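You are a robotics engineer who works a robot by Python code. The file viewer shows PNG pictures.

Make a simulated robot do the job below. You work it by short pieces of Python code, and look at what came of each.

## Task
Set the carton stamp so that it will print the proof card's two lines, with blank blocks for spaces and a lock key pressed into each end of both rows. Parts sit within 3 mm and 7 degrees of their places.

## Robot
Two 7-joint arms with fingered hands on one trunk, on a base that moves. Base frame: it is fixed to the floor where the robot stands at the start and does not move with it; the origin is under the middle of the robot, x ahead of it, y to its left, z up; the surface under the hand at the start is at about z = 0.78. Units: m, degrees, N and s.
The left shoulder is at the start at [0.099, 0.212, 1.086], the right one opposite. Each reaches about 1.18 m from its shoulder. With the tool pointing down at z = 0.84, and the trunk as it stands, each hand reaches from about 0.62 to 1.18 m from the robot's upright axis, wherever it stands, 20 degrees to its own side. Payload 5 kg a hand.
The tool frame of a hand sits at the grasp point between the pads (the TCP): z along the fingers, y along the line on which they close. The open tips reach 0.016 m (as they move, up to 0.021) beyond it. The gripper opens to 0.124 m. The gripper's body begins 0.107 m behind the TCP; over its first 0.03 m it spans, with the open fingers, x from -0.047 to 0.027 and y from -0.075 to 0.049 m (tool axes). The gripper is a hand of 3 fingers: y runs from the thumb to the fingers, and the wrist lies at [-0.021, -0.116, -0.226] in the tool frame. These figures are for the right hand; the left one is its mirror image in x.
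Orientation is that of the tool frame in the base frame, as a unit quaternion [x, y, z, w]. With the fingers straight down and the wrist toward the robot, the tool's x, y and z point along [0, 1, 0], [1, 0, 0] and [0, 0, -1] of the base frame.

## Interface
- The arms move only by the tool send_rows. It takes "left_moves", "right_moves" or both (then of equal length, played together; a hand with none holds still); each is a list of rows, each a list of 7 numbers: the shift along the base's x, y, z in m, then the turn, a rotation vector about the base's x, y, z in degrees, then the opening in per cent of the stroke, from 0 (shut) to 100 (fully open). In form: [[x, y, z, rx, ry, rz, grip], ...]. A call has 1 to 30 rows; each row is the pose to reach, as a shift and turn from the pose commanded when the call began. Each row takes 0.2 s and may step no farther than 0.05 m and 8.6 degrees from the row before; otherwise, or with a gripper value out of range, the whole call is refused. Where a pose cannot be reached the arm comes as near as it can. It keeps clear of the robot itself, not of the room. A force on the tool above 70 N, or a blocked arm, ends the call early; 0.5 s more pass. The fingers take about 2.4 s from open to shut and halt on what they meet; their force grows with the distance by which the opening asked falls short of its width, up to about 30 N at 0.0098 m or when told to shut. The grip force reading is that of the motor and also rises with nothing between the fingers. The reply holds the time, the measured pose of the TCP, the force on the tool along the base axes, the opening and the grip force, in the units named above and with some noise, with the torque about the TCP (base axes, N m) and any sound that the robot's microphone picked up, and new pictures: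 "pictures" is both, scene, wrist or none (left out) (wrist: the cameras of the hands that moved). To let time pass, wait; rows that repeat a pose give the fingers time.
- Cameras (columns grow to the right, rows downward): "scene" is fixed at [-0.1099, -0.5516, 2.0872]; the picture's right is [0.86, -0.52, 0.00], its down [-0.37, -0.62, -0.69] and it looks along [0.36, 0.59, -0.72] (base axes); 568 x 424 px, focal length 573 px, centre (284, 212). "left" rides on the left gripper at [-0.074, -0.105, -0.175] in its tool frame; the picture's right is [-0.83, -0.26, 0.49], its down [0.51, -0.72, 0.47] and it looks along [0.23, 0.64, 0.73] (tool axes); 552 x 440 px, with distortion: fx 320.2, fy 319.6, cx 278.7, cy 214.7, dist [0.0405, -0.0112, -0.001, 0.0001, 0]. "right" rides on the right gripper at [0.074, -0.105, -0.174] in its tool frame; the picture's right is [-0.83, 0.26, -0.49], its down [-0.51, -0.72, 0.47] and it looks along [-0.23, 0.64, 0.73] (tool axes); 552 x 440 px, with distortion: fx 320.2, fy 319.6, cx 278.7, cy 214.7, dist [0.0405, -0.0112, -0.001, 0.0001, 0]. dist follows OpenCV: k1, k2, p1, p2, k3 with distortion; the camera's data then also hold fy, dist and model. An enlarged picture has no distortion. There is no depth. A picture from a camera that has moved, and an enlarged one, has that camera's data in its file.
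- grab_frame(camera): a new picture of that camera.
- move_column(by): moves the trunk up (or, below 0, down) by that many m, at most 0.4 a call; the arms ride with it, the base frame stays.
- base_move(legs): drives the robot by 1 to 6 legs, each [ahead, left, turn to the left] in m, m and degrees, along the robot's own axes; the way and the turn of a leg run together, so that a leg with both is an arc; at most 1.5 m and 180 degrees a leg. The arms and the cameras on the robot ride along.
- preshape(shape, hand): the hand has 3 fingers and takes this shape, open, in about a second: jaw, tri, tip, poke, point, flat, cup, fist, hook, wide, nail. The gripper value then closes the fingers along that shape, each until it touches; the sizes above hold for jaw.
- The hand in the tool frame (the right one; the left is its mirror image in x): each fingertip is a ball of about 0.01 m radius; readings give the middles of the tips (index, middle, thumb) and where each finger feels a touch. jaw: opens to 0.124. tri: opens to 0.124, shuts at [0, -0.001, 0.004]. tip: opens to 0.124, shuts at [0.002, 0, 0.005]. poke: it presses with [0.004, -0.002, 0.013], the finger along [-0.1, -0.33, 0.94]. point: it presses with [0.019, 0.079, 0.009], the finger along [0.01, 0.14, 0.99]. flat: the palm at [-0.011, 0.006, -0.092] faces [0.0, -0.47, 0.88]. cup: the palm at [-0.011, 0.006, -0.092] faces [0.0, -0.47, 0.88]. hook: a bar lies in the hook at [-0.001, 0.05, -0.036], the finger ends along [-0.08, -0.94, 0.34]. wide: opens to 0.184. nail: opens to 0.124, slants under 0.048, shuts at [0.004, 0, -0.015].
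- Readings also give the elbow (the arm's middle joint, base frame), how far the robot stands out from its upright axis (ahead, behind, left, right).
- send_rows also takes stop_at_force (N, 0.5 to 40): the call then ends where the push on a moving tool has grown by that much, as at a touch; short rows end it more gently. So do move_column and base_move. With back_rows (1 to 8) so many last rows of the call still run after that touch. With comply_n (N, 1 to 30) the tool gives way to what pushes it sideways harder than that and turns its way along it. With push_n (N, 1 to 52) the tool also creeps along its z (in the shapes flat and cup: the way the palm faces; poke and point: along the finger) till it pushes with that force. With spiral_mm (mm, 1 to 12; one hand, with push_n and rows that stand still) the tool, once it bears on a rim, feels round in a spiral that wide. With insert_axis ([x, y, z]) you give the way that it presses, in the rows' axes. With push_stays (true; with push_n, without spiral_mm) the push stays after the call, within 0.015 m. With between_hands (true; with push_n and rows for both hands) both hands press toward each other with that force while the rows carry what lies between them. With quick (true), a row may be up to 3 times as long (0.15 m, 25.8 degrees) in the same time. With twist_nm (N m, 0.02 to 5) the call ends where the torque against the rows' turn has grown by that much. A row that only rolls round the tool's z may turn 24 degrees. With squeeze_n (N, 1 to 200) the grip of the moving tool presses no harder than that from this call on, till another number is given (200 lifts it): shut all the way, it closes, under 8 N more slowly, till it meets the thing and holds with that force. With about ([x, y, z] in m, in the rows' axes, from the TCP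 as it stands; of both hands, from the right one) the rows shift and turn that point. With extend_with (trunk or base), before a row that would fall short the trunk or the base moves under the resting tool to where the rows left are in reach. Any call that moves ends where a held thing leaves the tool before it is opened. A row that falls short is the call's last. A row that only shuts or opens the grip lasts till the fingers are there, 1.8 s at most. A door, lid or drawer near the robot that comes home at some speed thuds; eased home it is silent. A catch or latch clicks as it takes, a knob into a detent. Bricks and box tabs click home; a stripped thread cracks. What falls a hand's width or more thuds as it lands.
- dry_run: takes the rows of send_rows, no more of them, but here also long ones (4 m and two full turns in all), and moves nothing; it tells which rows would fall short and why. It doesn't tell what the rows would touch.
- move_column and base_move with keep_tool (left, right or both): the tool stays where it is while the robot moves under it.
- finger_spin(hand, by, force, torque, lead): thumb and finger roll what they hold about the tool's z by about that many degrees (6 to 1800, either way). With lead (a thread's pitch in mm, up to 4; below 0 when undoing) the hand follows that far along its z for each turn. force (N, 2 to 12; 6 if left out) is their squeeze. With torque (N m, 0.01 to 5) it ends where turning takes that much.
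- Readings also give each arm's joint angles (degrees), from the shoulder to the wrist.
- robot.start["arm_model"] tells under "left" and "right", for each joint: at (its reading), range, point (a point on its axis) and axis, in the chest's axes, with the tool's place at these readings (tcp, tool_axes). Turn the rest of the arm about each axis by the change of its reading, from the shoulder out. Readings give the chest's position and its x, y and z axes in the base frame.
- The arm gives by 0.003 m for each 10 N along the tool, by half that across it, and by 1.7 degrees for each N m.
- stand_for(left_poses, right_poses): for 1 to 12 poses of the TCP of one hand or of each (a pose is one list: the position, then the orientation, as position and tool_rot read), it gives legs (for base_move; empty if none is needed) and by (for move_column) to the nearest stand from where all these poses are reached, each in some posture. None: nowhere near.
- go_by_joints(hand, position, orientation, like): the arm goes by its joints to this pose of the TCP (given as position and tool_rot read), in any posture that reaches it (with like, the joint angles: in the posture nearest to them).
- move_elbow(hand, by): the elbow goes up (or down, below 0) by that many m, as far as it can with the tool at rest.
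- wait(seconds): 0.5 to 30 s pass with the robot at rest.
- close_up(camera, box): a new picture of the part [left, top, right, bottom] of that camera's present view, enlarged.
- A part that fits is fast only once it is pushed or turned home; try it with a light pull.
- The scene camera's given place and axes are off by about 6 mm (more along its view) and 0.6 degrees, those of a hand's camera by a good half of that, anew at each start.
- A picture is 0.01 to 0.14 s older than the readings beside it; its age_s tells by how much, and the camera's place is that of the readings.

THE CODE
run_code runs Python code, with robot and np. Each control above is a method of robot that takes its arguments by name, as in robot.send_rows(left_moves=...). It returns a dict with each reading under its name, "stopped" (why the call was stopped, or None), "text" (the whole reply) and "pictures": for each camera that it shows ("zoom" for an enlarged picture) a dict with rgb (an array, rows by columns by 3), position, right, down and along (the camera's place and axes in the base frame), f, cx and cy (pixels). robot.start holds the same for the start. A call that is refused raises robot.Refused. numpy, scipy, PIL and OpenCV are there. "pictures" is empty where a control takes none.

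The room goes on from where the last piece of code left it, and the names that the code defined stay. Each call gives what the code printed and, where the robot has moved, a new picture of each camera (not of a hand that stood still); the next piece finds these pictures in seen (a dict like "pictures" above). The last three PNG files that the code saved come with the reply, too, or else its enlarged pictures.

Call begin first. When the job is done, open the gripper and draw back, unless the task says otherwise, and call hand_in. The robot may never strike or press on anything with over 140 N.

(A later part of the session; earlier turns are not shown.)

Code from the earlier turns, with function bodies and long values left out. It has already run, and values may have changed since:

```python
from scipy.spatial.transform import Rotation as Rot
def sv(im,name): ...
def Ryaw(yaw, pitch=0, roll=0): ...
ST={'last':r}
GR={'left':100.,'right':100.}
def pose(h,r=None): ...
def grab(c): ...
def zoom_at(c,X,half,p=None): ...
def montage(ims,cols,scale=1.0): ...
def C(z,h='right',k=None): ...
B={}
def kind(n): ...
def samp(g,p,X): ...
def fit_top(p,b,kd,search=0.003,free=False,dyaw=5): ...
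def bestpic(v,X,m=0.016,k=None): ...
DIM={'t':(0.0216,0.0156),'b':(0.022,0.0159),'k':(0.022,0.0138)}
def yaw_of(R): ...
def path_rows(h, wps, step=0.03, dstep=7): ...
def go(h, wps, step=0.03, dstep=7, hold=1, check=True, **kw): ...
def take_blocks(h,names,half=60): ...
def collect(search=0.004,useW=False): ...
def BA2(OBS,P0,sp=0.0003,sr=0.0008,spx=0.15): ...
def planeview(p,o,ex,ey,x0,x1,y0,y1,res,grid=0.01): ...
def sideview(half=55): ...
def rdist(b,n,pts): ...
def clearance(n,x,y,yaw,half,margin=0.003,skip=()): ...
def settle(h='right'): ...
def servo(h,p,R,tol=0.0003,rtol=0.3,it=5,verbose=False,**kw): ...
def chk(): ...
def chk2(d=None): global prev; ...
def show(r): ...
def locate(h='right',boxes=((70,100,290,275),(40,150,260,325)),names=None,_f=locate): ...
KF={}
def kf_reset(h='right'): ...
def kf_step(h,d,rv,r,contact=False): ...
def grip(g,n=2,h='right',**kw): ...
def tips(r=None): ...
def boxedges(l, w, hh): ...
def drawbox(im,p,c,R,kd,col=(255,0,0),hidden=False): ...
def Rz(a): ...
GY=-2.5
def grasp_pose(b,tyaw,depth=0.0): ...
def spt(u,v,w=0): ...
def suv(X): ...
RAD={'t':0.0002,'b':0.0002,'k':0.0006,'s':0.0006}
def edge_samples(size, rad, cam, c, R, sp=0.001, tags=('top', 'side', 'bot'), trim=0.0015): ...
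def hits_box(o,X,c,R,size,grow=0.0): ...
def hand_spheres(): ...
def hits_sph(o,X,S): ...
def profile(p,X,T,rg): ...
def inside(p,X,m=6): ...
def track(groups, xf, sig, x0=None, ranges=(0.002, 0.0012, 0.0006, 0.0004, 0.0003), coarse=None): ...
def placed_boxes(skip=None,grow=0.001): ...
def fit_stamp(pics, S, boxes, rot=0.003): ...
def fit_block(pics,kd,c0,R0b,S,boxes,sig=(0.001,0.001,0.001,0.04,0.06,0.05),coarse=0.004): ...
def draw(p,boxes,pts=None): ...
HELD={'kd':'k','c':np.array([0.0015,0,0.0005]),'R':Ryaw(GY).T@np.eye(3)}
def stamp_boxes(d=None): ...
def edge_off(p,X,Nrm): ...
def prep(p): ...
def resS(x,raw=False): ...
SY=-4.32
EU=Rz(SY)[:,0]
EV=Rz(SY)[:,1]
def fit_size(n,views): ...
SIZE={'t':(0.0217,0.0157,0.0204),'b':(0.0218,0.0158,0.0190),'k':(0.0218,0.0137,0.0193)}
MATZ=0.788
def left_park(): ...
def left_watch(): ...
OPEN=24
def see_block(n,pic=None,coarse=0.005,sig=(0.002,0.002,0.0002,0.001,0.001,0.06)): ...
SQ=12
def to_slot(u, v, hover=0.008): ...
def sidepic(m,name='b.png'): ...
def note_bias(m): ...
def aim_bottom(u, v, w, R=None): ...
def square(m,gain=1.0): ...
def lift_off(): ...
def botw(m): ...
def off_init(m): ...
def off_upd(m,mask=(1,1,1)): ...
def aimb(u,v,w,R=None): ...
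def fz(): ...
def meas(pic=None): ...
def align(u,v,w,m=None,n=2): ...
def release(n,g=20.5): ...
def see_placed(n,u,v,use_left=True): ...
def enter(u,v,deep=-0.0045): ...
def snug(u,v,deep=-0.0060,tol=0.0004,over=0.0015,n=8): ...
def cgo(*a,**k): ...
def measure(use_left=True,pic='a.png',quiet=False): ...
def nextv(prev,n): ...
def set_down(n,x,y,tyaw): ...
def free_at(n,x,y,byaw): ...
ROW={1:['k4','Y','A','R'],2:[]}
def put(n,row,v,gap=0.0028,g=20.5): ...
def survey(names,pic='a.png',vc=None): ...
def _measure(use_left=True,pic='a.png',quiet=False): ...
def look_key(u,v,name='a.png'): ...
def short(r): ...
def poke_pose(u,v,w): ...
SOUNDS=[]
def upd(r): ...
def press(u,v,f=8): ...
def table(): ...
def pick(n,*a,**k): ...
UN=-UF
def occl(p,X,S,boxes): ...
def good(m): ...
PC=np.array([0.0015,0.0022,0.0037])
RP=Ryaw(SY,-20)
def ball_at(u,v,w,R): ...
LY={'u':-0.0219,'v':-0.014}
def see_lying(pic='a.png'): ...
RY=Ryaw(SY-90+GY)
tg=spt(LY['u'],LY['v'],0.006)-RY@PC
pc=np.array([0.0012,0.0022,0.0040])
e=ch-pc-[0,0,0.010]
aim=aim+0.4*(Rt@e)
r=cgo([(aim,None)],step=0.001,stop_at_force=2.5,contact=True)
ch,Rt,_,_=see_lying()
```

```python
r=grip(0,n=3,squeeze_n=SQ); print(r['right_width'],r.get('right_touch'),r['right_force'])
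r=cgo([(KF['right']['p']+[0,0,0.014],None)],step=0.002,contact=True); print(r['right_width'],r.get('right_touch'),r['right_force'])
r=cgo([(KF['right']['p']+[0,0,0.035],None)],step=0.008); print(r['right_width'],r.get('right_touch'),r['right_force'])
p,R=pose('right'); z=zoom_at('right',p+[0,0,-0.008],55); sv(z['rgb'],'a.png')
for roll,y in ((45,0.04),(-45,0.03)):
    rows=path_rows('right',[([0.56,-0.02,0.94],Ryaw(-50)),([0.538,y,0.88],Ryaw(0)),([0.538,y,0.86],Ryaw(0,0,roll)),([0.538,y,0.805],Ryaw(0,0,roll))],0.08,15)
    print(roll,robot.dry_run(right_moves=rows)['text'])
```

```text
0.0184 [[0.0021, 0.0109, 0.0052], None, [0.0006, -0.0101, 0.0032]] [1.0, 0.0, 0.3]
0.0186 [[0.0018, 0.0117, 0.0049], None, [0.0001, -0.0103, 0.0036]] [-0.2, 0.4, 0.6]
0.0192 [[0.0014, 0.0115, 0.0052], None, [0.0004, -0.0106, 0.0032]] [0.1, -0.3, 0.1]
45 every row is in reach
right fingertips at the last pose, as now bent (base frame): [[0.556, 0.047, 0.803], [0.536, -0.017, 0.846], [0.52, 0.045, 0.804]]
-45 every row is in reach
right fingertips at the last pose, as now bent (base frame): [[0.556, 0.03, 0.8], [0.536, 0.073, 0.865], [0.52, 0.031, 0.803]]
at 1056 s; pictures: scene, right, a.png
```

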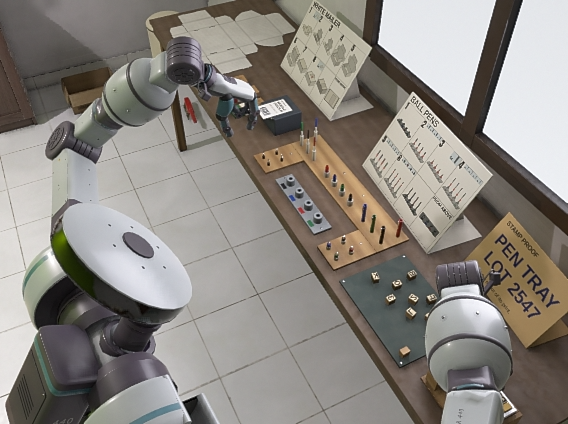

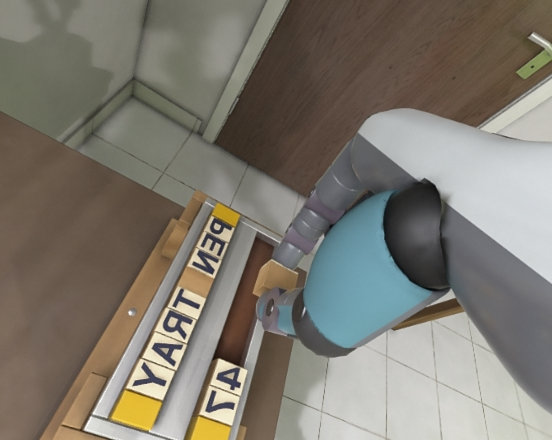

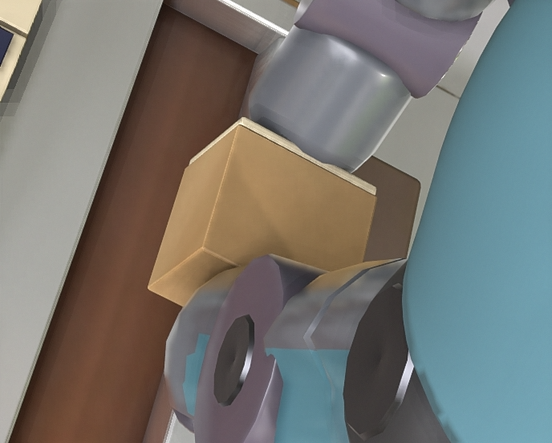

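```python
_kind=kind
def kind(n): return 'y' if n=='y5' else _kind(n)
HELD.update(n='y5',kd='y',c=np.array([0.002,0.0022,0.0028]),tyaw=SY-90+GY,byaw=SY,long=True)
B['y5']={'x':0.54,'y':0.04,'yaw':0,'z':MATZ+0.0158,'placed':True}
cgo([(KF['right']['p']+[0,0,0.02],None),([0.55,-0.02,0.945],Ryaw(-92.5)),([0.54,0.04,0.90],Ryaw(-92.5))])
i1=set_down('y5',0.54,0.04,-92.5); HELD['long']=False
b=B['y5']; print(b)
grip(OPEN,n=2)
BALLP=np.array([0.0013,0.0021,0.0073])
RA=Ryaw(b['yaw'],0,45)@Rot.from_euler('z',-GY,degrees=True).as_matrix()
print(np.round(Rot.from_matrix((Ryaw(0)@Rot.from_euler('z',-GY,degrees=True).as_matrix())@Ryaw(GY).T).as_rotvec(degrees=True),2))
gp=np.array([b['x'],b['y'],MATZ+0.0132])+Rz(b['yaw'])@np.array([0,-0.004,0])
cgo([(KF['right']['p']+[0,0,0.04],None),([0.54,0.04,0.88],Ryaw(-30)),([0.54,0.035,0.87],Ryaw(0,0,25)),(gp-RA@BALLP+[0,0,0.03],RA)]); settle()
print(ST['last']['right_joint angles'],ST['last']['right_elbow'])
c,yaw,q,im=see_block('y5'); print(c,yaw,q); sv(montage([i1,im],2,0.8),'a.png')
```

```text
STOP stopped in row 11 (right hand): the force on the tool changed by as much as [-0.4, -0.4, 0.7]
 set dz 0.0002
 now [0.5396 0.0435 0.8037] -0.5 0.99
{'x': np.float64(0.5395874127336138), 'y': np.float64(0.043486556335939903), 'yaw': np.float64(-0.5268538793845454), 'z': 0.8038000000000001, 'placed': False}
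[0. 0. 0.]
[130.4, 56.0, -112.8, 117.6, -136.2, 25.4, -70.1] [0.1902, -0.4922, 1.1234]
[0.5409 0.043  0.8038] -0.3687746664440704 1.0
at 1074 s; pictures: scene, right, a.png
```

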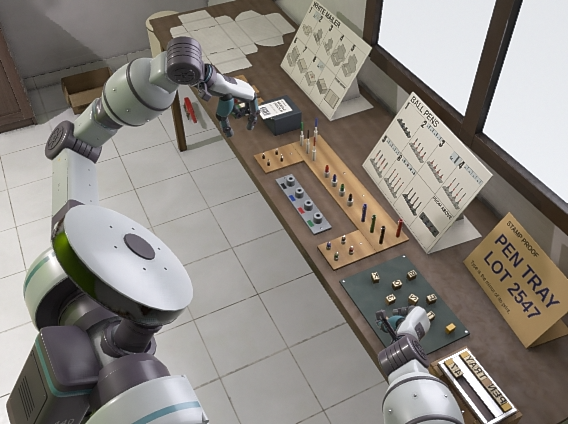

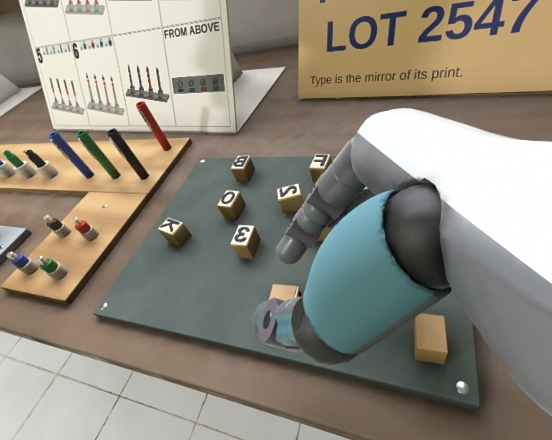

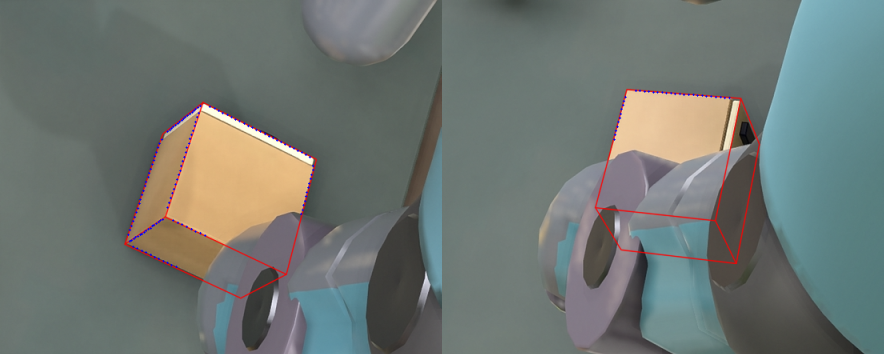

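```python
b.update(x=0.5405,y=0.0432)
def gpt(c): return np.array([c[0],c[1],MATZ+0.0130])+Rz(b['yaw'])@np.array([0,-0.0035,0])
aim=gpt([b['x'],b['y']])-RA@BALLP
cgo([(aim+[0,0,0.012],None)],step=0.004)
r=cgo([(aim,None)],step=0.001,stop_at_force=2.5,contact=True); short(r)
for it in range(8):
    settle(); c,yaw,q,im=see_block('y5',coarse=0.004); p,Rt=pose('right'); e=gpt(c)-(p+Rt@BALLP); print(np.round(e*1000,1),round(q,2),ST['last']['right_mean force'],ST['last'].get('right_touch'))
    if abs(e[0])<0.0013 and abs(e[1])<0.0012 and -0.0005<e[2]<0.0009: break
    aim=aim+0.4*e; cgo([(aim+[0,0,0.002],None)],hold=0); r=cgo([(aim,None)],step=0.001,stop_at_force=2.5,contact=True)
sv(im,'a.png')
```

```text
suv [-54.6 263.6 -69.3] F [-1.1, 0.2, -0.6] None tip [0.0016, 0.0252, 0.0054] touch None []
[-0.5 -1.1  0. ] 0.92 [-0.22, -0.13, -0.13] None
at 1078 s; pictures: scene, right, a.png
```

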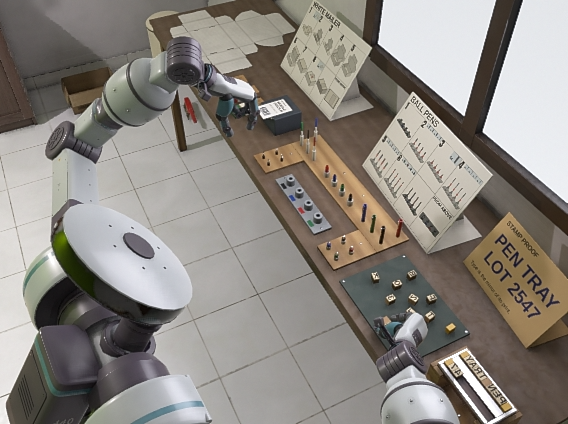

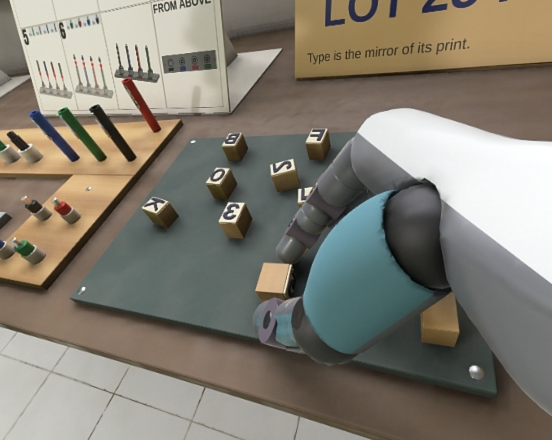

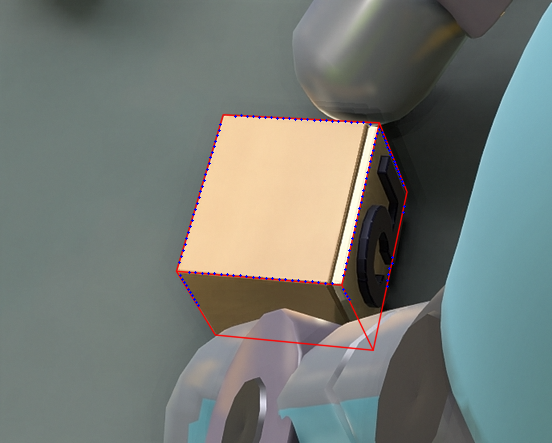

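```python
p,Rt=pose('right')
r=grip(0,n=3,squeeze_n=SQ); print(r['right_width'],r.get('right_touch'),r['right_force'])
# upright block frame: x = glyph up, z = face normal
Rb=Rz(yaw)@Rot.from_euler('x',90,degrees=True).as_matrix()
face=np.array([c[0],c[1],MATZ+0.0079])+Rb[:,2]*0.0102
hc=Rt.T@(face-p); hR=Rt.T@Rb
r=cgo([(KF['right']['p']+[0,0,0.04],None)],step=0.006); print(r['right_width'],r.get('right_touch'))
RB=Ryaw(b['yaw'],0,-45)@Rot.from_euler('z',-GY,degrees=True).as_matrix()
tgt=np.array([0.54,0.03,MATZ+0.0204])-RB@hc
cgo([([0.538,0.035,0.86],Ryaw(0)),(tgt+[0,0,0.03],RB)]); settle()
def see_held(pic='a.png'):
    global hc,hR
    p,R=pose('right'); z=C(zoom_at('right',p+R@hc+[0,0,-0.008],50))
    c,Rb,sd,q,info=fit_block([z],'t',p+R@hc,R@hR,hand_spheres(),[],sig=(0.0007,0.001,0.001,0.06,0.05,0.05))
    print('held',c,np.round(Rot.from_matrix(Rb).as_rotvec(degrees=True),1),round(q,2),'bottom above mat',round((c[2]-0.0204-MATZ)*1000,1))
    sv(draw(z,[(c,Rb,SIZE['t'],(255,0,0))],info[0][1]),pic); return c,Rb,q
c5,R5,q=see_held(); print(ST['last']['right_joint angles'],ST['last']['right_elbow'],ST['last'].get('right_touch'))
```

```text
0.0168 [[0.0021, 0.0102, 0.0051], None, [0.0013, -0.0106, 0.0038]] [-0.5, 0.0, -0.2]
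0.0168 [[0.0019, 0.0102, 0.0047], None, [0.0012, -0.0104, 0.0032]]
held [0.5406 0.0295 0.8378] [ 0.7  0.8 -0.7] 1.0 bottom above mat 29.4
[143.6, 11.5, -124.6, 105.2, -119.1, 97.9, -98.4] [0.349, -0.1781, 1.2464] [[0.0013, 0.0118, 0.0046], None, [0.0007, -0.0116, 0.0041]]
at 1086 s; pictures: scene, right, a.png
```

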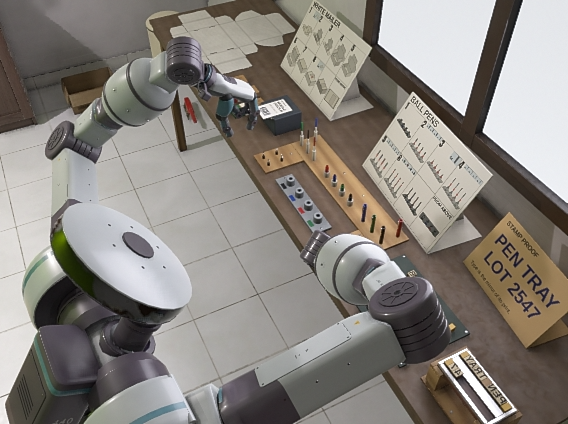

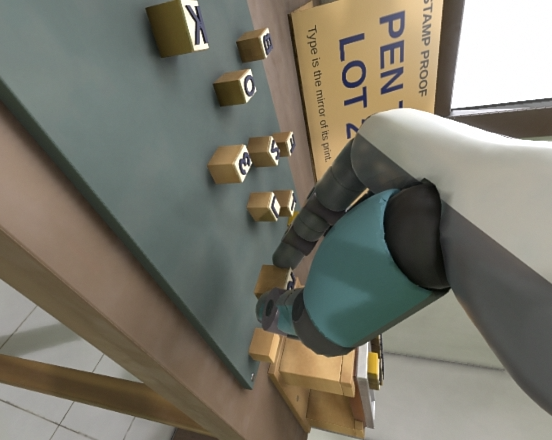

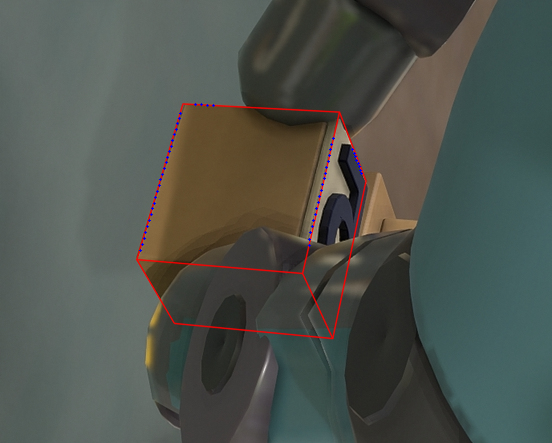

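```python
cgo([(tgt+[0,0,0.006],None)],step=0.005)
r=cgo([(tgt+[0,0,-0.003],None)],step=0.001,stop_at_force=1.5,contact=True); print(pose('right')[0]-tgt,fz())
c5,R5,q=see_held('b.png')
grip(OPEN+2,n=3)
cgo([(KF['right']['p']+[0,0.004,0.015],None)],step=0.003); cgo([(KF['right']['p']+[0,0,0.025],None)],step=0.01)
B.pop('y5'); B['5'].update(x=c5[0],y=c5[1],yaw=0.,placed=False)
cgo([([0.538,0.03,0.865],Ryaw(GY)),(np.array([c5[0],c5[1],0.8084])-Ryaw(GY)@PC+[0,0,0.024],Ryaw(GY))]); settle()
c,yaw,q,im=see_block('5','a.png'); print(c,yaw,q); B['5'].update(x=c[0],y=c[1],yaw=yaw)
import os; os.remove('b.png')
```

```text
STOP stopped in row 7 (right hand): the force on the tool changed by as much as  [-0.1, 0.6, 0.2]
[-0.0001  0.0016  0.0007] [-0.11  0.1   0.25]
held [0.54   0.032  0.8099] [-0.6  0.2  0.3] 0.9 bottom above mat 1.5
[0.5385 0.0334 0.8083] -1.917166750511811 1.0
at 1097 s; pictures: scene, right, a.png
```

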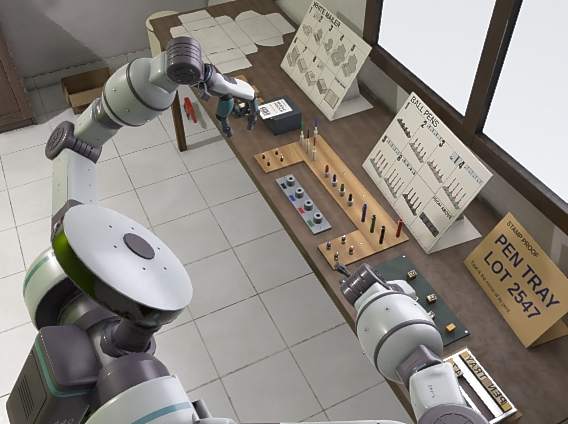

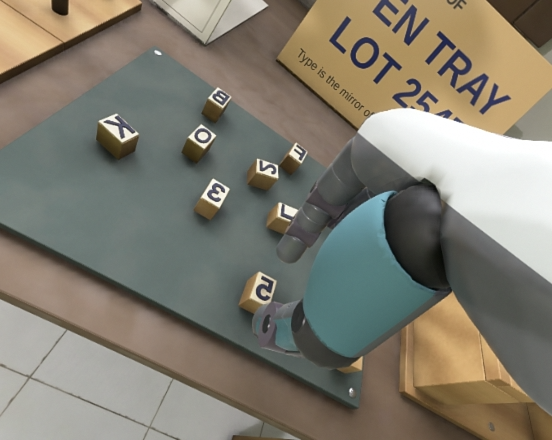

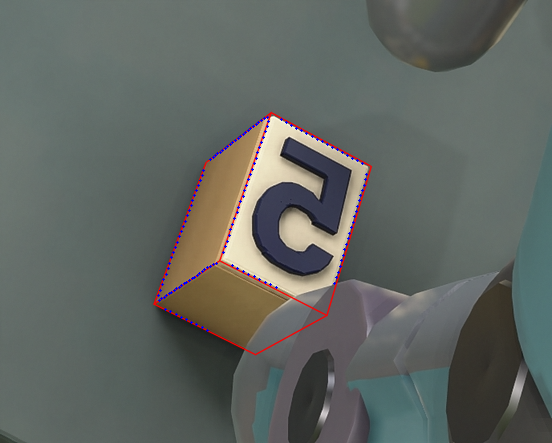

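```python
def fz():
    r=upd(robot.wait(seconds=1.5)); return np.array(r['right_mean force'])
def snug(u,v,deep=-0.0062,tol=0.0009,n=12):
    dv=-0.0004
    for t_ in range(n):
        a=aimb(u,v+dv,deep)
        if np.linalg.norm(a-KF['right']['p'])<0.0013: cgo([(a+[0,0,0.0016],None)],hold=0,contact=True)
        r=cgo([(a,None)],step=0.001,stop_at_force=3,contact=True); F=Rz(SY).T@fz(); m=meas(); print('  snug',t_,'F',F.round(1),'top v %.1f'%(m['top'][1]*1000))
        vm=(m['bot'][1]+m['top'][1])/2; press_=F[1]<-0.6 or m['top'][1]>v+0.0012
        if not press_ and vm>v-tol-0.0001*t_ and m['bot'][2]<-0.003 and F[2]<2 and abs(F[0])<2 and abs(m['ang'][0])<4.5: return m
        if press_: dv-=0.0006
        elif vm<v-tol: dv+=0.0003
        if abs(m['ang'][0])>=4.5 and not press_:
            R=Rot.from_rotvec(-0.7*m['ang'][0]*EU,degrees=True).as_matrix()@KF['right']['R']; off_upd(m,(0,1,0))
            cgo([(aimb(u,v+dv-0.001,deep+0.001,R),R)],step=0.001,contact=True)
        if F[2]>=2: deep+=0.0005
    raise Exception('not snug')
pick('5',B['5']['yaw'])
put('5',2,nextv('4','5'),g=19.5); print(SOUNDS)
```

```text
5 seen [0.5386 0.0315 0.8083] -2.0 0.98
 tries 6 e [ 0.6 -0.3  0.3] q 0.97
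 lifted 0.0162 0.0162 11.7 [[0.0023, 0.0085, 0.0052], None, [0.0009, -0.0124, 0.0058]] None
left elbow [0.3464, 0.3505, 0.9513] [-0.8, 0.1, 0.1]
  bot -24.8  21.8  14.0  ang -0.2 -1.0 -0.7  inz 3.3  q 0.95 0.78 0.93
  bot -22.8  23.2   4.3  ang -0.2 -1.1 -0.9  inz 3.0  q 0.96 0.72 0.90
  bot -22.0  21.1   5.0  ang -0.4 -0.5  0.7  inz 3.3  q 0.96 0.74 0.94
  bot -22.5  21.3  -4.8  ang -2.1 -0.2  0.4  inz 2.0  q 0.95 0.68 0.84
  enter 0 F [ 0.61  0.22 -0.02] 
  bot -21.7  24.5  -5.7  ang -3.9 -0.9  0.5  inz 4.6  q 0.95 0.69 0.91
  snug 0 F [-0.3 -0.4  1.7] top v 25.9
survey q1.00 k2 -22.4 72.3 a-0.3 g0.5|7 -22.0 57.1 a0.2 g0.9|4 -22.2 41.2 a0.2 g0.9|5 -22.1 24.3 a0.3 g1.0|
[(714.8, 'heard: snap')]
at 1134 s; pictures: scene, right, left, a.png
```

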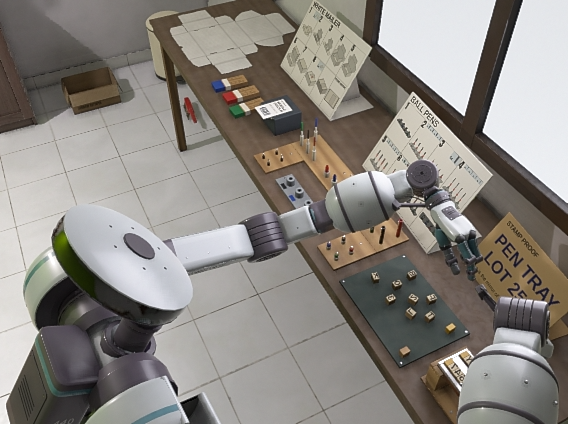

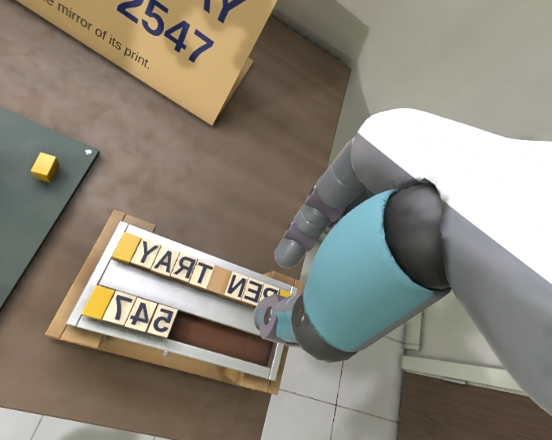

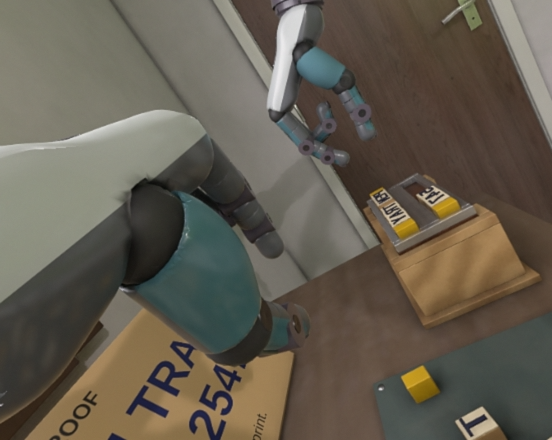

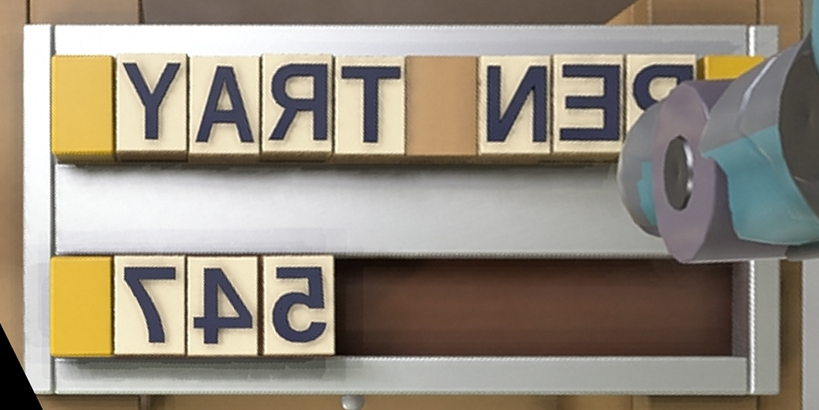

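```python
left_park(); pick('2',B['2']['yaw'])
put('2',2,0.0088,g=19.5); print(SOUNDS)
```

```text
2 seen [0.6463 0.0601 0.8084] -71.9 1.0
 tries 7 e [-0.   1.1  0.2] q 0.99
 lifted 0.0191 0.0191 12.1 [[0.002, 0.0109, 0.0047], None, [0.0017, -0.0102, 0.0036]] None
left elbow [0.3442, 0.3483, 0.9538] [0.8, 0.4, -0.8]
  bot -22.7   5.8  14.1  ang -0.1 -1.2  0.2  inz 3.0  q 0.93 0.80 0.94
  bot -22.2   6.4   4.9  ang  0.4  0.0 -0.1  inz 3.3  q 0.91 0.73 0.89
  bot -22.1   6.1   5.1  ang -0.3 -0.1  0.1  inz 3.2  q 0.90 0.73 0.86
  bot -21.0   4.1  -5.3  ang -2.5 -1.3 -0.2  inz 5.1  q 0.92 0.74 0.87
  enter 0 F [0.06 0.14 0.01] 
  bot -21.5   5.8  -9.2  ang -1.6 -3.3 -1.0  inz 5.1  q 0.91 0.70 0.83
  snug 0 F [ 0.5 -0.4  1.2] top v 6.4
  bot -21.6   6.3  -8.9  ang -0.7 -3.2 -1.1  inz 4.8  q 0.91 0.69 0.83
  snug 1 F [ 0.3 -0.3  0.5] top v 6.5
  bot -21.5   7.5  -6.9  ang -2.7 -1.9  0.7  inz 4.7  q 0.92 0.71 0.90
  snug 2 F [0.9 0.4 2.4] top v 8.5
  bot -22.0   6.9  -6.7  ang -3.2 -1.2  2.2  inz 4.7  q 0.90 0.71 0.96
  snug 3 F [ 0.5 -0.3  0.8] top v 8.0
  bot -21.9   7.3  -6.6  ang -2.9  0.1  1.2  inz 4.5  q 0.90 0.71 0.94
  snug 4 F [ 0.  -0.2 -0.2] top v 8.4
survey q0.93 k2 -22.4 72.4 a-0.5 g0.7|7 -22.0 57.1 a0.2 g1.0|4 -22.2 41.1 a0.0 g0.9|5 -22.0 24.8 a-0.2 g0.9|2 -22.0 7.9 a-1.5 g0.9|
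[(714.8, 'heard: snap')]
at 1193 s; pictures: scene, right, a.png
```

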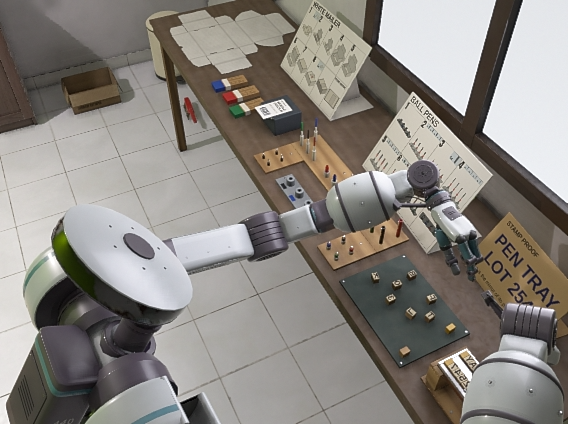

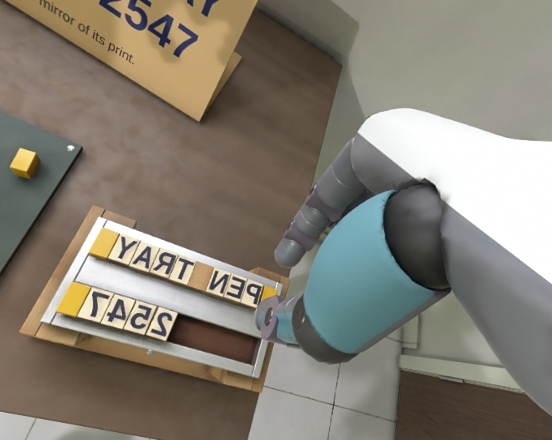

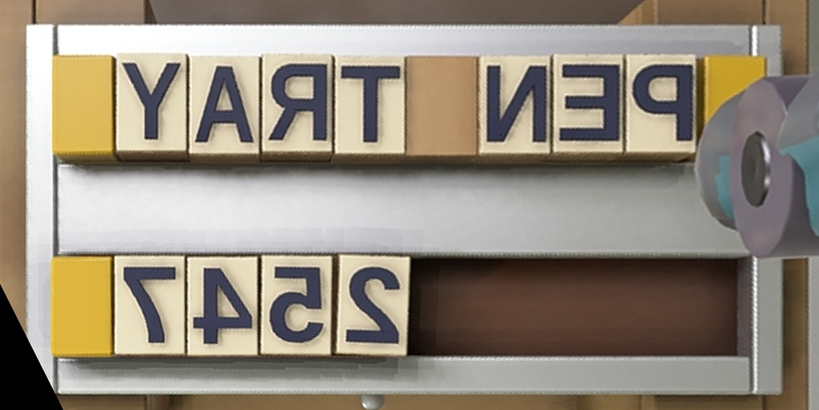

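```python
left_park(); pick('b2',B['b2']['yaw'])
put('b2',2,-0.0073,g=19.5); print(SOUNDS)
```

```text
b2 seen [ 0.5265 -0.0531  0.807 ] -1.5 1.0
 tries 5 e [ 0.3 -0.3 -0.4] q 1.0
 lifted 0.0201 0.0188 12.0 [[0.0024, 0.011, 0.005], None, [0.0006, -0.011, 0.0029]] None
left elbow [0.3475, 0.3559, 0.9431] [0.4, -0.2, 1.2]
  bot -24.3 -10.3  12.7  ang  0.7  0.3 -0.5  inz 3.6  q 0.98 0.81 1.00
  bot -22.0  -9.6   4.2  ang  1.0  0.4 -2.3  inz 3.1  q 0.99 0.78 1.00
  bot -21.8  -9.6   5.4  ang  0.6  0.3 -0.8  inz 3.4  q 0.99 0.78 1.00
  bot -22.5  -9.6  -3.7  ang  0.6  1.1  1.0  inz 2.4  q 0.99 0.75 1.00
  enter 0 F [ 0.18 -0.06  0.08] 
  bot -22.6  -9.1  -5.4  ang -2.0  1.1  1.6  inz 4.4  q 1.00 0.74 0.95
  snug 0 F [ 1.3 -1.   2.4] top v -8.5
  bot -22.4  -8.7  -5.4  ang -2.1  0.9  0.9  inz 5.4  q 0.99 0.75 1.00
  snug 1 F [ 0.  -0.2  1. ] top v -8.0
  bot -22.3  -9.0  -5.6  ang -2.1  0.3  1.1  inz 5.0  q 0.99 0.74 1.00
  snug 2 F [ 0.2 -0.1  0.3] top v -8.3
  bot -22.1  -8.0  -5.4  ang -2.1  0.6  0.7  inz 5.2  q 0.99 0.72 0.99
  snug 3 F [ 0.1 -0.1  0. ] top v -7.3
survey q0.95 k2 -22.4 72.4 a-0.3 g0.6|7 -22.0 57.2 a0.3 g1.0|4 -22.2 41.2 a0.0 g1.0|5 -22.0 25.1 a-0.3 g0.8|2 -22.0 9.0 a-0.9 g1.0|b2 -22.2 -7.5 a-1.1 g0.9|
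[(714.8, 'heard: snap')]
at 1244 s; pictures: scene, right, a.png
```

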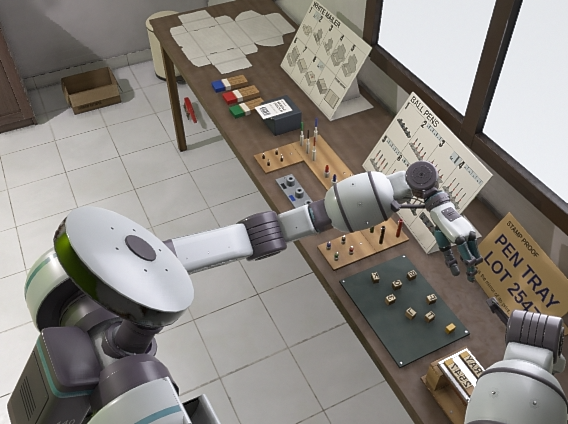

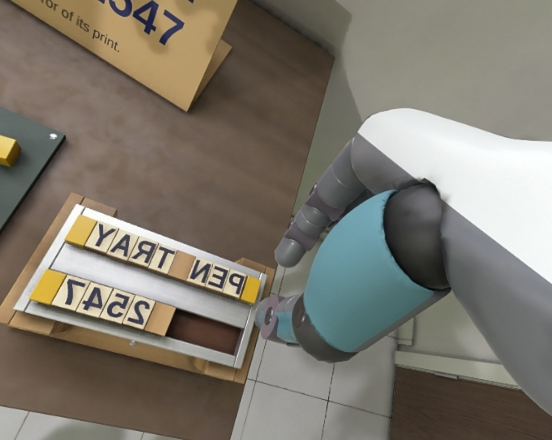

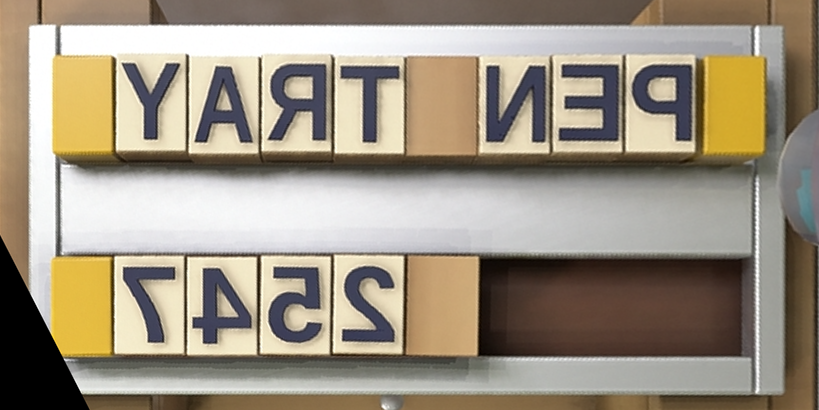

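```python
left_park(); pick('T2',B['T2']['yaw'])
put('T2',2,-0.0230,g=19.5); print(SOUNDS)
```

```text
T2 seen [ 0.6492 -0.0054  0.8083] 4.5 1.0
 tries 11 e [-0.1 -0.9  0.3] q 0.96
 lifted 0.0191 0.0191 11.7 [[0.0018, 0.0128, 0.0051], None, [0.001, -0.0089, 0.005]] None
left elbow [0.3455, 0.3539, 0.9457] [-0.5, 0.5, -0.1]
  bot -21.5 -25.7  13.7  ang -0.4 -1.5  0.6  inz 3.9  q 0.99 0.82 0.95
  bot -21.9 -25.6   3.2  ang  0.2  0.0 -0.3  inz 5.6  q 0.98 0.82 1.00
  bot -23.7 -24.8   6.3  ang  1.2  1.5 -1.7  inz 3.9  q 0.97 0.66 0.70
  bot -21.8 -26.5   4.2  ang -1.0 -1.2  1.3  inz 4.5  q 0.98 0.79 0.98
  bot -22.0 -25.4   5.4  ang  0.5  0.7 -1.4  inz 4.8  q 0.98 0.82 0.88
  bot -21.4 -26.5  -5.2  ang  0.4 -1.6  0.5  inz 4.7  q 0.92 0.81 0.98
  enter 0 F [-0.22  0.19 -0.17] 
  bot -21.5 -24.4  -7.8  ang  0.1  0.4  0.3  inz 5.0  q 0.97 0.79 0.98
  snug 0 F [-1.  -0.2  0.3] top v -24.4
  bot -21.8 -24.0  -8.0  ang -0.1  1.2 -0.2  inz 5.0  q 0.98 0.79 0.94
  snug 1 F [-0.3  0.1 -0.2] top v -24.0
  bot -22.5 -24.0  -8.0  ang -0.2  0.4 -1.3  inz 5.0  q 0.97 0.83 0.99
  snug 2 F [0.8 0.2 0.1] top v -23.9
survey q0.96 k2 -22.4 72.5 a-0.5 g0.5|7 -22.0 57.3 a0.2 g0.9|4 -22.2 41.3 a-0.1 g0.8|5 -22.1 25.3 a-0.5 g0.8|2 -21.9 9.1 a-0.2 g0.8|b2 -22.3 -7.0 a-1.6 g0.8|T2 -22.4 -24.7 a0.4 g1.0|
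[(714.8, 'heard: snap')]
at 1301 s; pictures: scene, right, a.png
```

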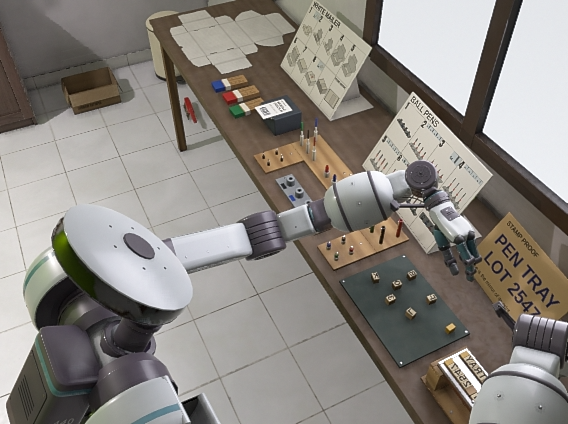

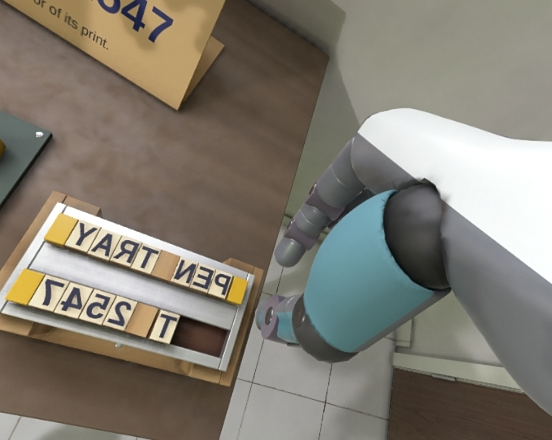

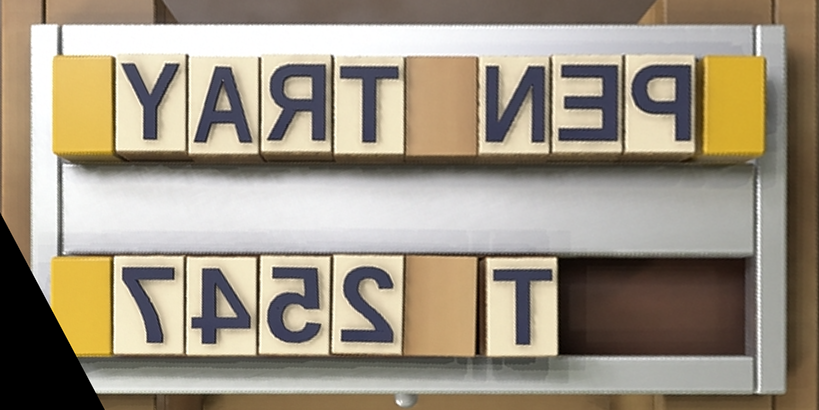

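```python
left_park(); pick('O',B['O']['yaw'])
put('O',2,-0.0386,gap=0.0048,g=19.5); print(SOUNDS)
```

```text
O seen [0.6399 0.121  0.8083] -8.1 1.0
 tries 2 e [0.2 0.5 0.6] q 0.99
 lifted 0.0201 0.0192 12.3 [[0.0025, 0.0126, 0.006], None, [0.0, -0.009, 0.0041]] None
left elbow [0.3482, 0.3595, 0.9425] [-0.4, -0.9, 0.5]
  bot -22.9 -42.6  13.4  ang  0.1  2.0 -0.2  inz 4.2  q 0.93 0.80 0.84
  bot -21.2 -45.0   1.6  ang -0.1 -0.5  1.4  inz 5.5  q 0.94 0.62 0.69
  bot -20.8 -43.5   3.8  ang  1.2 -0.2 -1.0  inz 5.1  q 0.95 0.61 0.71
  bot -24.1 -41.8   5.5  ang  1.4  4.3 -0.7  inz 3.8  q 0.95 0.62 0.72
  bot -23.9 -42.5   6.1  ang -0.5  0.4 -4.5  inz 4.4  q 0.95 0.81 0.77
  STOP stopped in row 11 (right hand): the force on the tool changed by as much as [-0.5, 0.7, -0.6]
  bot -22.7 -41.9  -2.2  ang -0.2 -0.6 -2.8  inz 4.8  q 0.95 0.80 0.81
  enter 0 F [-0.28  0.04 -0.26] stopped
  bot -23.5 -41.0   1.1  ang  2.7  1.4 -3.8  inz 4.4  q 0.95 0.80 0.81
  bot -23.4 -41.7   3.8  ang  1.4  1.6  0.3  inz 4.6  q 0.95 0.62 0.66
  STOP stopped in row 7 (right hand): the force on the tool changed by as much as  [-0.4, 0.3, 0.3]
  bot -25.0 -42.2   0.1  ang  2.2  7.6  0.7  inz 3.9  q 0.95 0.60 0.68
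  enter 1 F [-0.45  0.33  0.66] stopped
Traceback (most recent call last):
  File "code84", line 3, in <module>
    put('O',2,-0.0386,gap=0.0048,g=19.5); print(SOUNDS)
    ~~~^^^^^^^^^^^^^^^^^^^^^^^^^^^^^^^^^
  File "code49", line 25, in put
    m=align(u,v-gap,0.004); m=enter(u,v-gap); m=snug(u,v)
                              ~~~~~^^^^^^^^^
  File "code46", line 8, in enter
    if np.abs(m['ang']).max()>5: measure(pic='a.png',quiet=True); raise Exception('part turned in the grip')
                                                                  ^^^^^^^^^^^^^^^^^^^^^^^^^^^^^^^^^^^^^^^^^^
Exception: part turned in the grip
at 1342 s; pictures: scene, right, a.png
```

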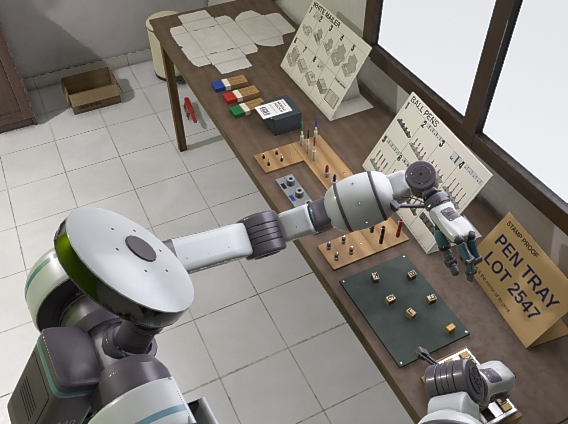

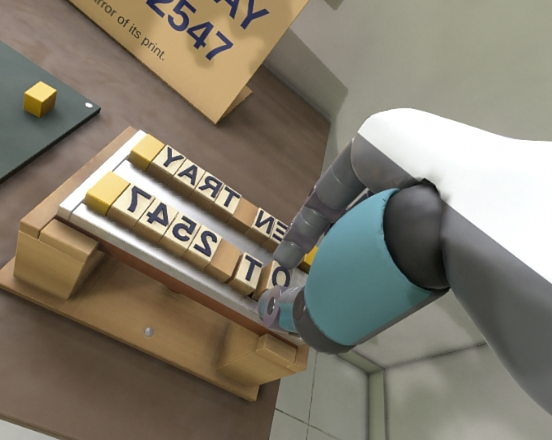

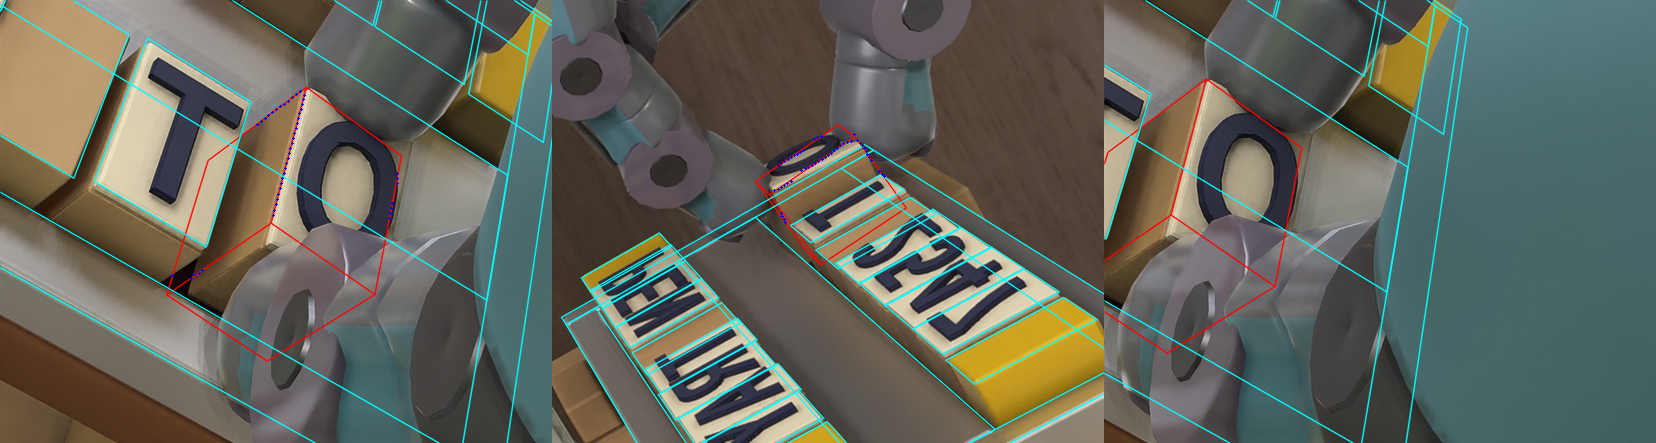

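```python
print(np.round(Rot.from_matrix(pose('right')[1]@Ryaw(SY).T).as_rotvec(degrees=True),1))
cgo([(KF['right']['p']+[0,0,0.016],None)],step=0.003)
RN=Ryaw(SY-3.5)
HELD['c']=np.array([0.0017,0.0022,0.0043]); HELD['R']=RN.T@Rz(SY)
cgo([(spt(UN,-0.0445,0.016+0.0204)-RN@HELD['c'],RN)],step=0.005); settle()
_edge_samples=edge_samples
def edge_samples(size,rad,cam,c,R,sp=0.001,tags=('top','side','bot'),trim=0.0015):
    E=_edge_samples(size,rad,cam,c,R,sp,tags,trim)
    if tuple(size)==SIZE['t']:
        v=np.array(cam)-c; v=R.T@v/np.linalg.norm(v)
        if v[2]<0.6: E=[e for e in E if not (e[3]=='top' and e[2])]
    return E
m=measure(); print(ST['last'].get('right_touch'))
```

```text
[-4.6 -5.7 -0.1]
  bot -21.7 -44.4  14.6  ang  0.6  1.6 -0.1  inz 5.8  q 0.93 0.78 0.90
[[0.002, 0.0127, 0.005], None, [0.001, -0.0097, 0.0053]]
at 1344 s; pictures: scene, right, a.png
```

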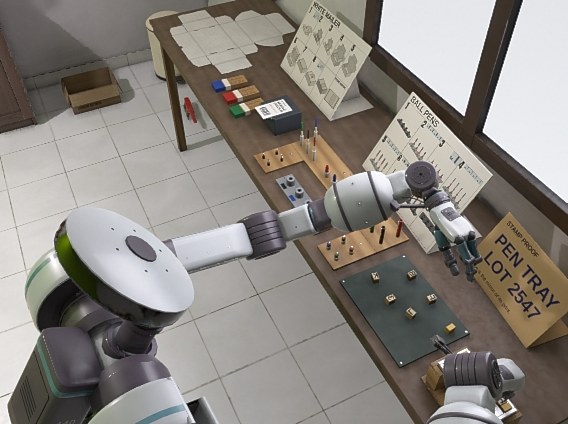

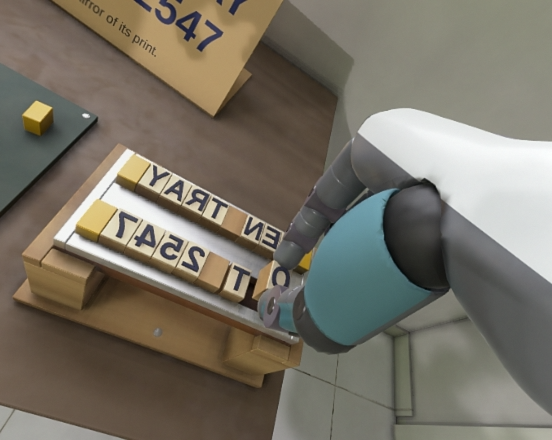

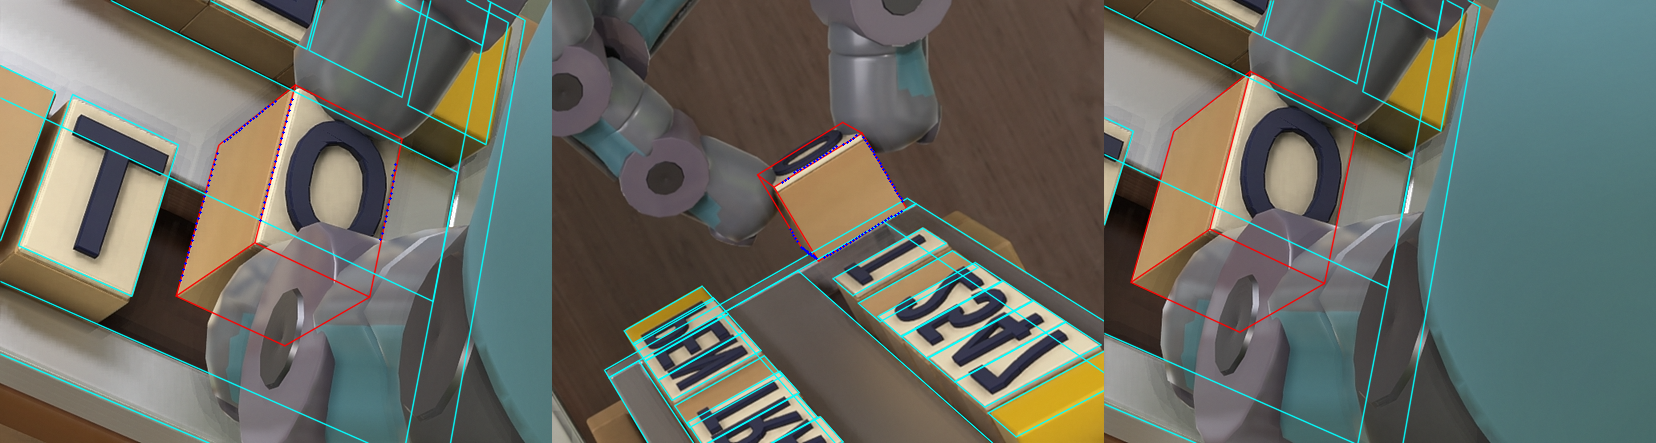

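```python
_fit_block=fit_block
def fit_block(pics,kd,c0,R0b,S,boxes,sig=None,coarse=0.004):
    if sig is None:
        low=suv(c0)[2]-SIZE[kd][2]<0.010
        sig=(0.0007,0.0007,0.0007,0.02,0.008,0.01) if low else (0.001,0.001,0.001,0.04,0.06,0.05)
        if low: coarse=0.003
    return _fit_block(pics,kd,c0,R0b,S,boxes,sig,coarse)
def enter(u,v,deep=-0.0045):
    for t_ in range(7):
        du=[0,0.0003,-0.0005,0.0008,-0.001,0.0012,0][t_]
        cgo([(aimb(u+du,v,0.004),None)],step=0.002,stop_at_force=2.0,contact=True)
        r=cgo([(aimb(u+du,v,deep),None)],step=0.001,stop_at_force=2.0,contact=True); F=fz(); m=meas()
        print('  enter',t_,'F',F,'stopped' if r['stopped'] else '')
        if m['bot'][2]<-0.0027: return m
        cgo([(aimb(u,v,0.014),None)],step=0.003); settle(); m=align(u,v,0.014,n=1)
    raise Exception('did not enter')
m=align(UN,-0.0440,0.014,m); m=enter(UN,-0.0440); m=snug(UN,-0.0386)
m=measure()
```

```text
bot -22.2 -43.8  13.8  ang  0.3 -0.0  0.1  inz 5.9  q 0.93 0.80 0.85
  bot -22.2 -44.2  14.0  ang -0.1  0.5  0.7  inz 6.2  q 0.93 0.80 0.88
  bot -20.8 -44.8  -5.3  ang -0.5  0.4  0.5  inz 6.4  q 0.94 0.78 0.89
  enter 0 F [-0.3   0.27  0.03] 
  bot -21.4 -40.4  -7.7  ang -0.8  0.4  0.3  inz 6.6  q 0.95 0.78 0.98
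  snug 0 F [-0.4  0.1 -0. ] top v -40.1
  bot -23.3 -38.8  -7.4  ang -0.6  0.3  0.3  inz 6.5  q 0.94 0.80 0.91
  snug 1 F [ 0.2 -0.1 -0. ] top v -38.6
  bot -23.4 -39.5  -7.6  ang -0.7  0.2  0.1  inz 6.8  q 0.94 0.80 0.98
at 1358 s; pictures: scene, right, a.png
```

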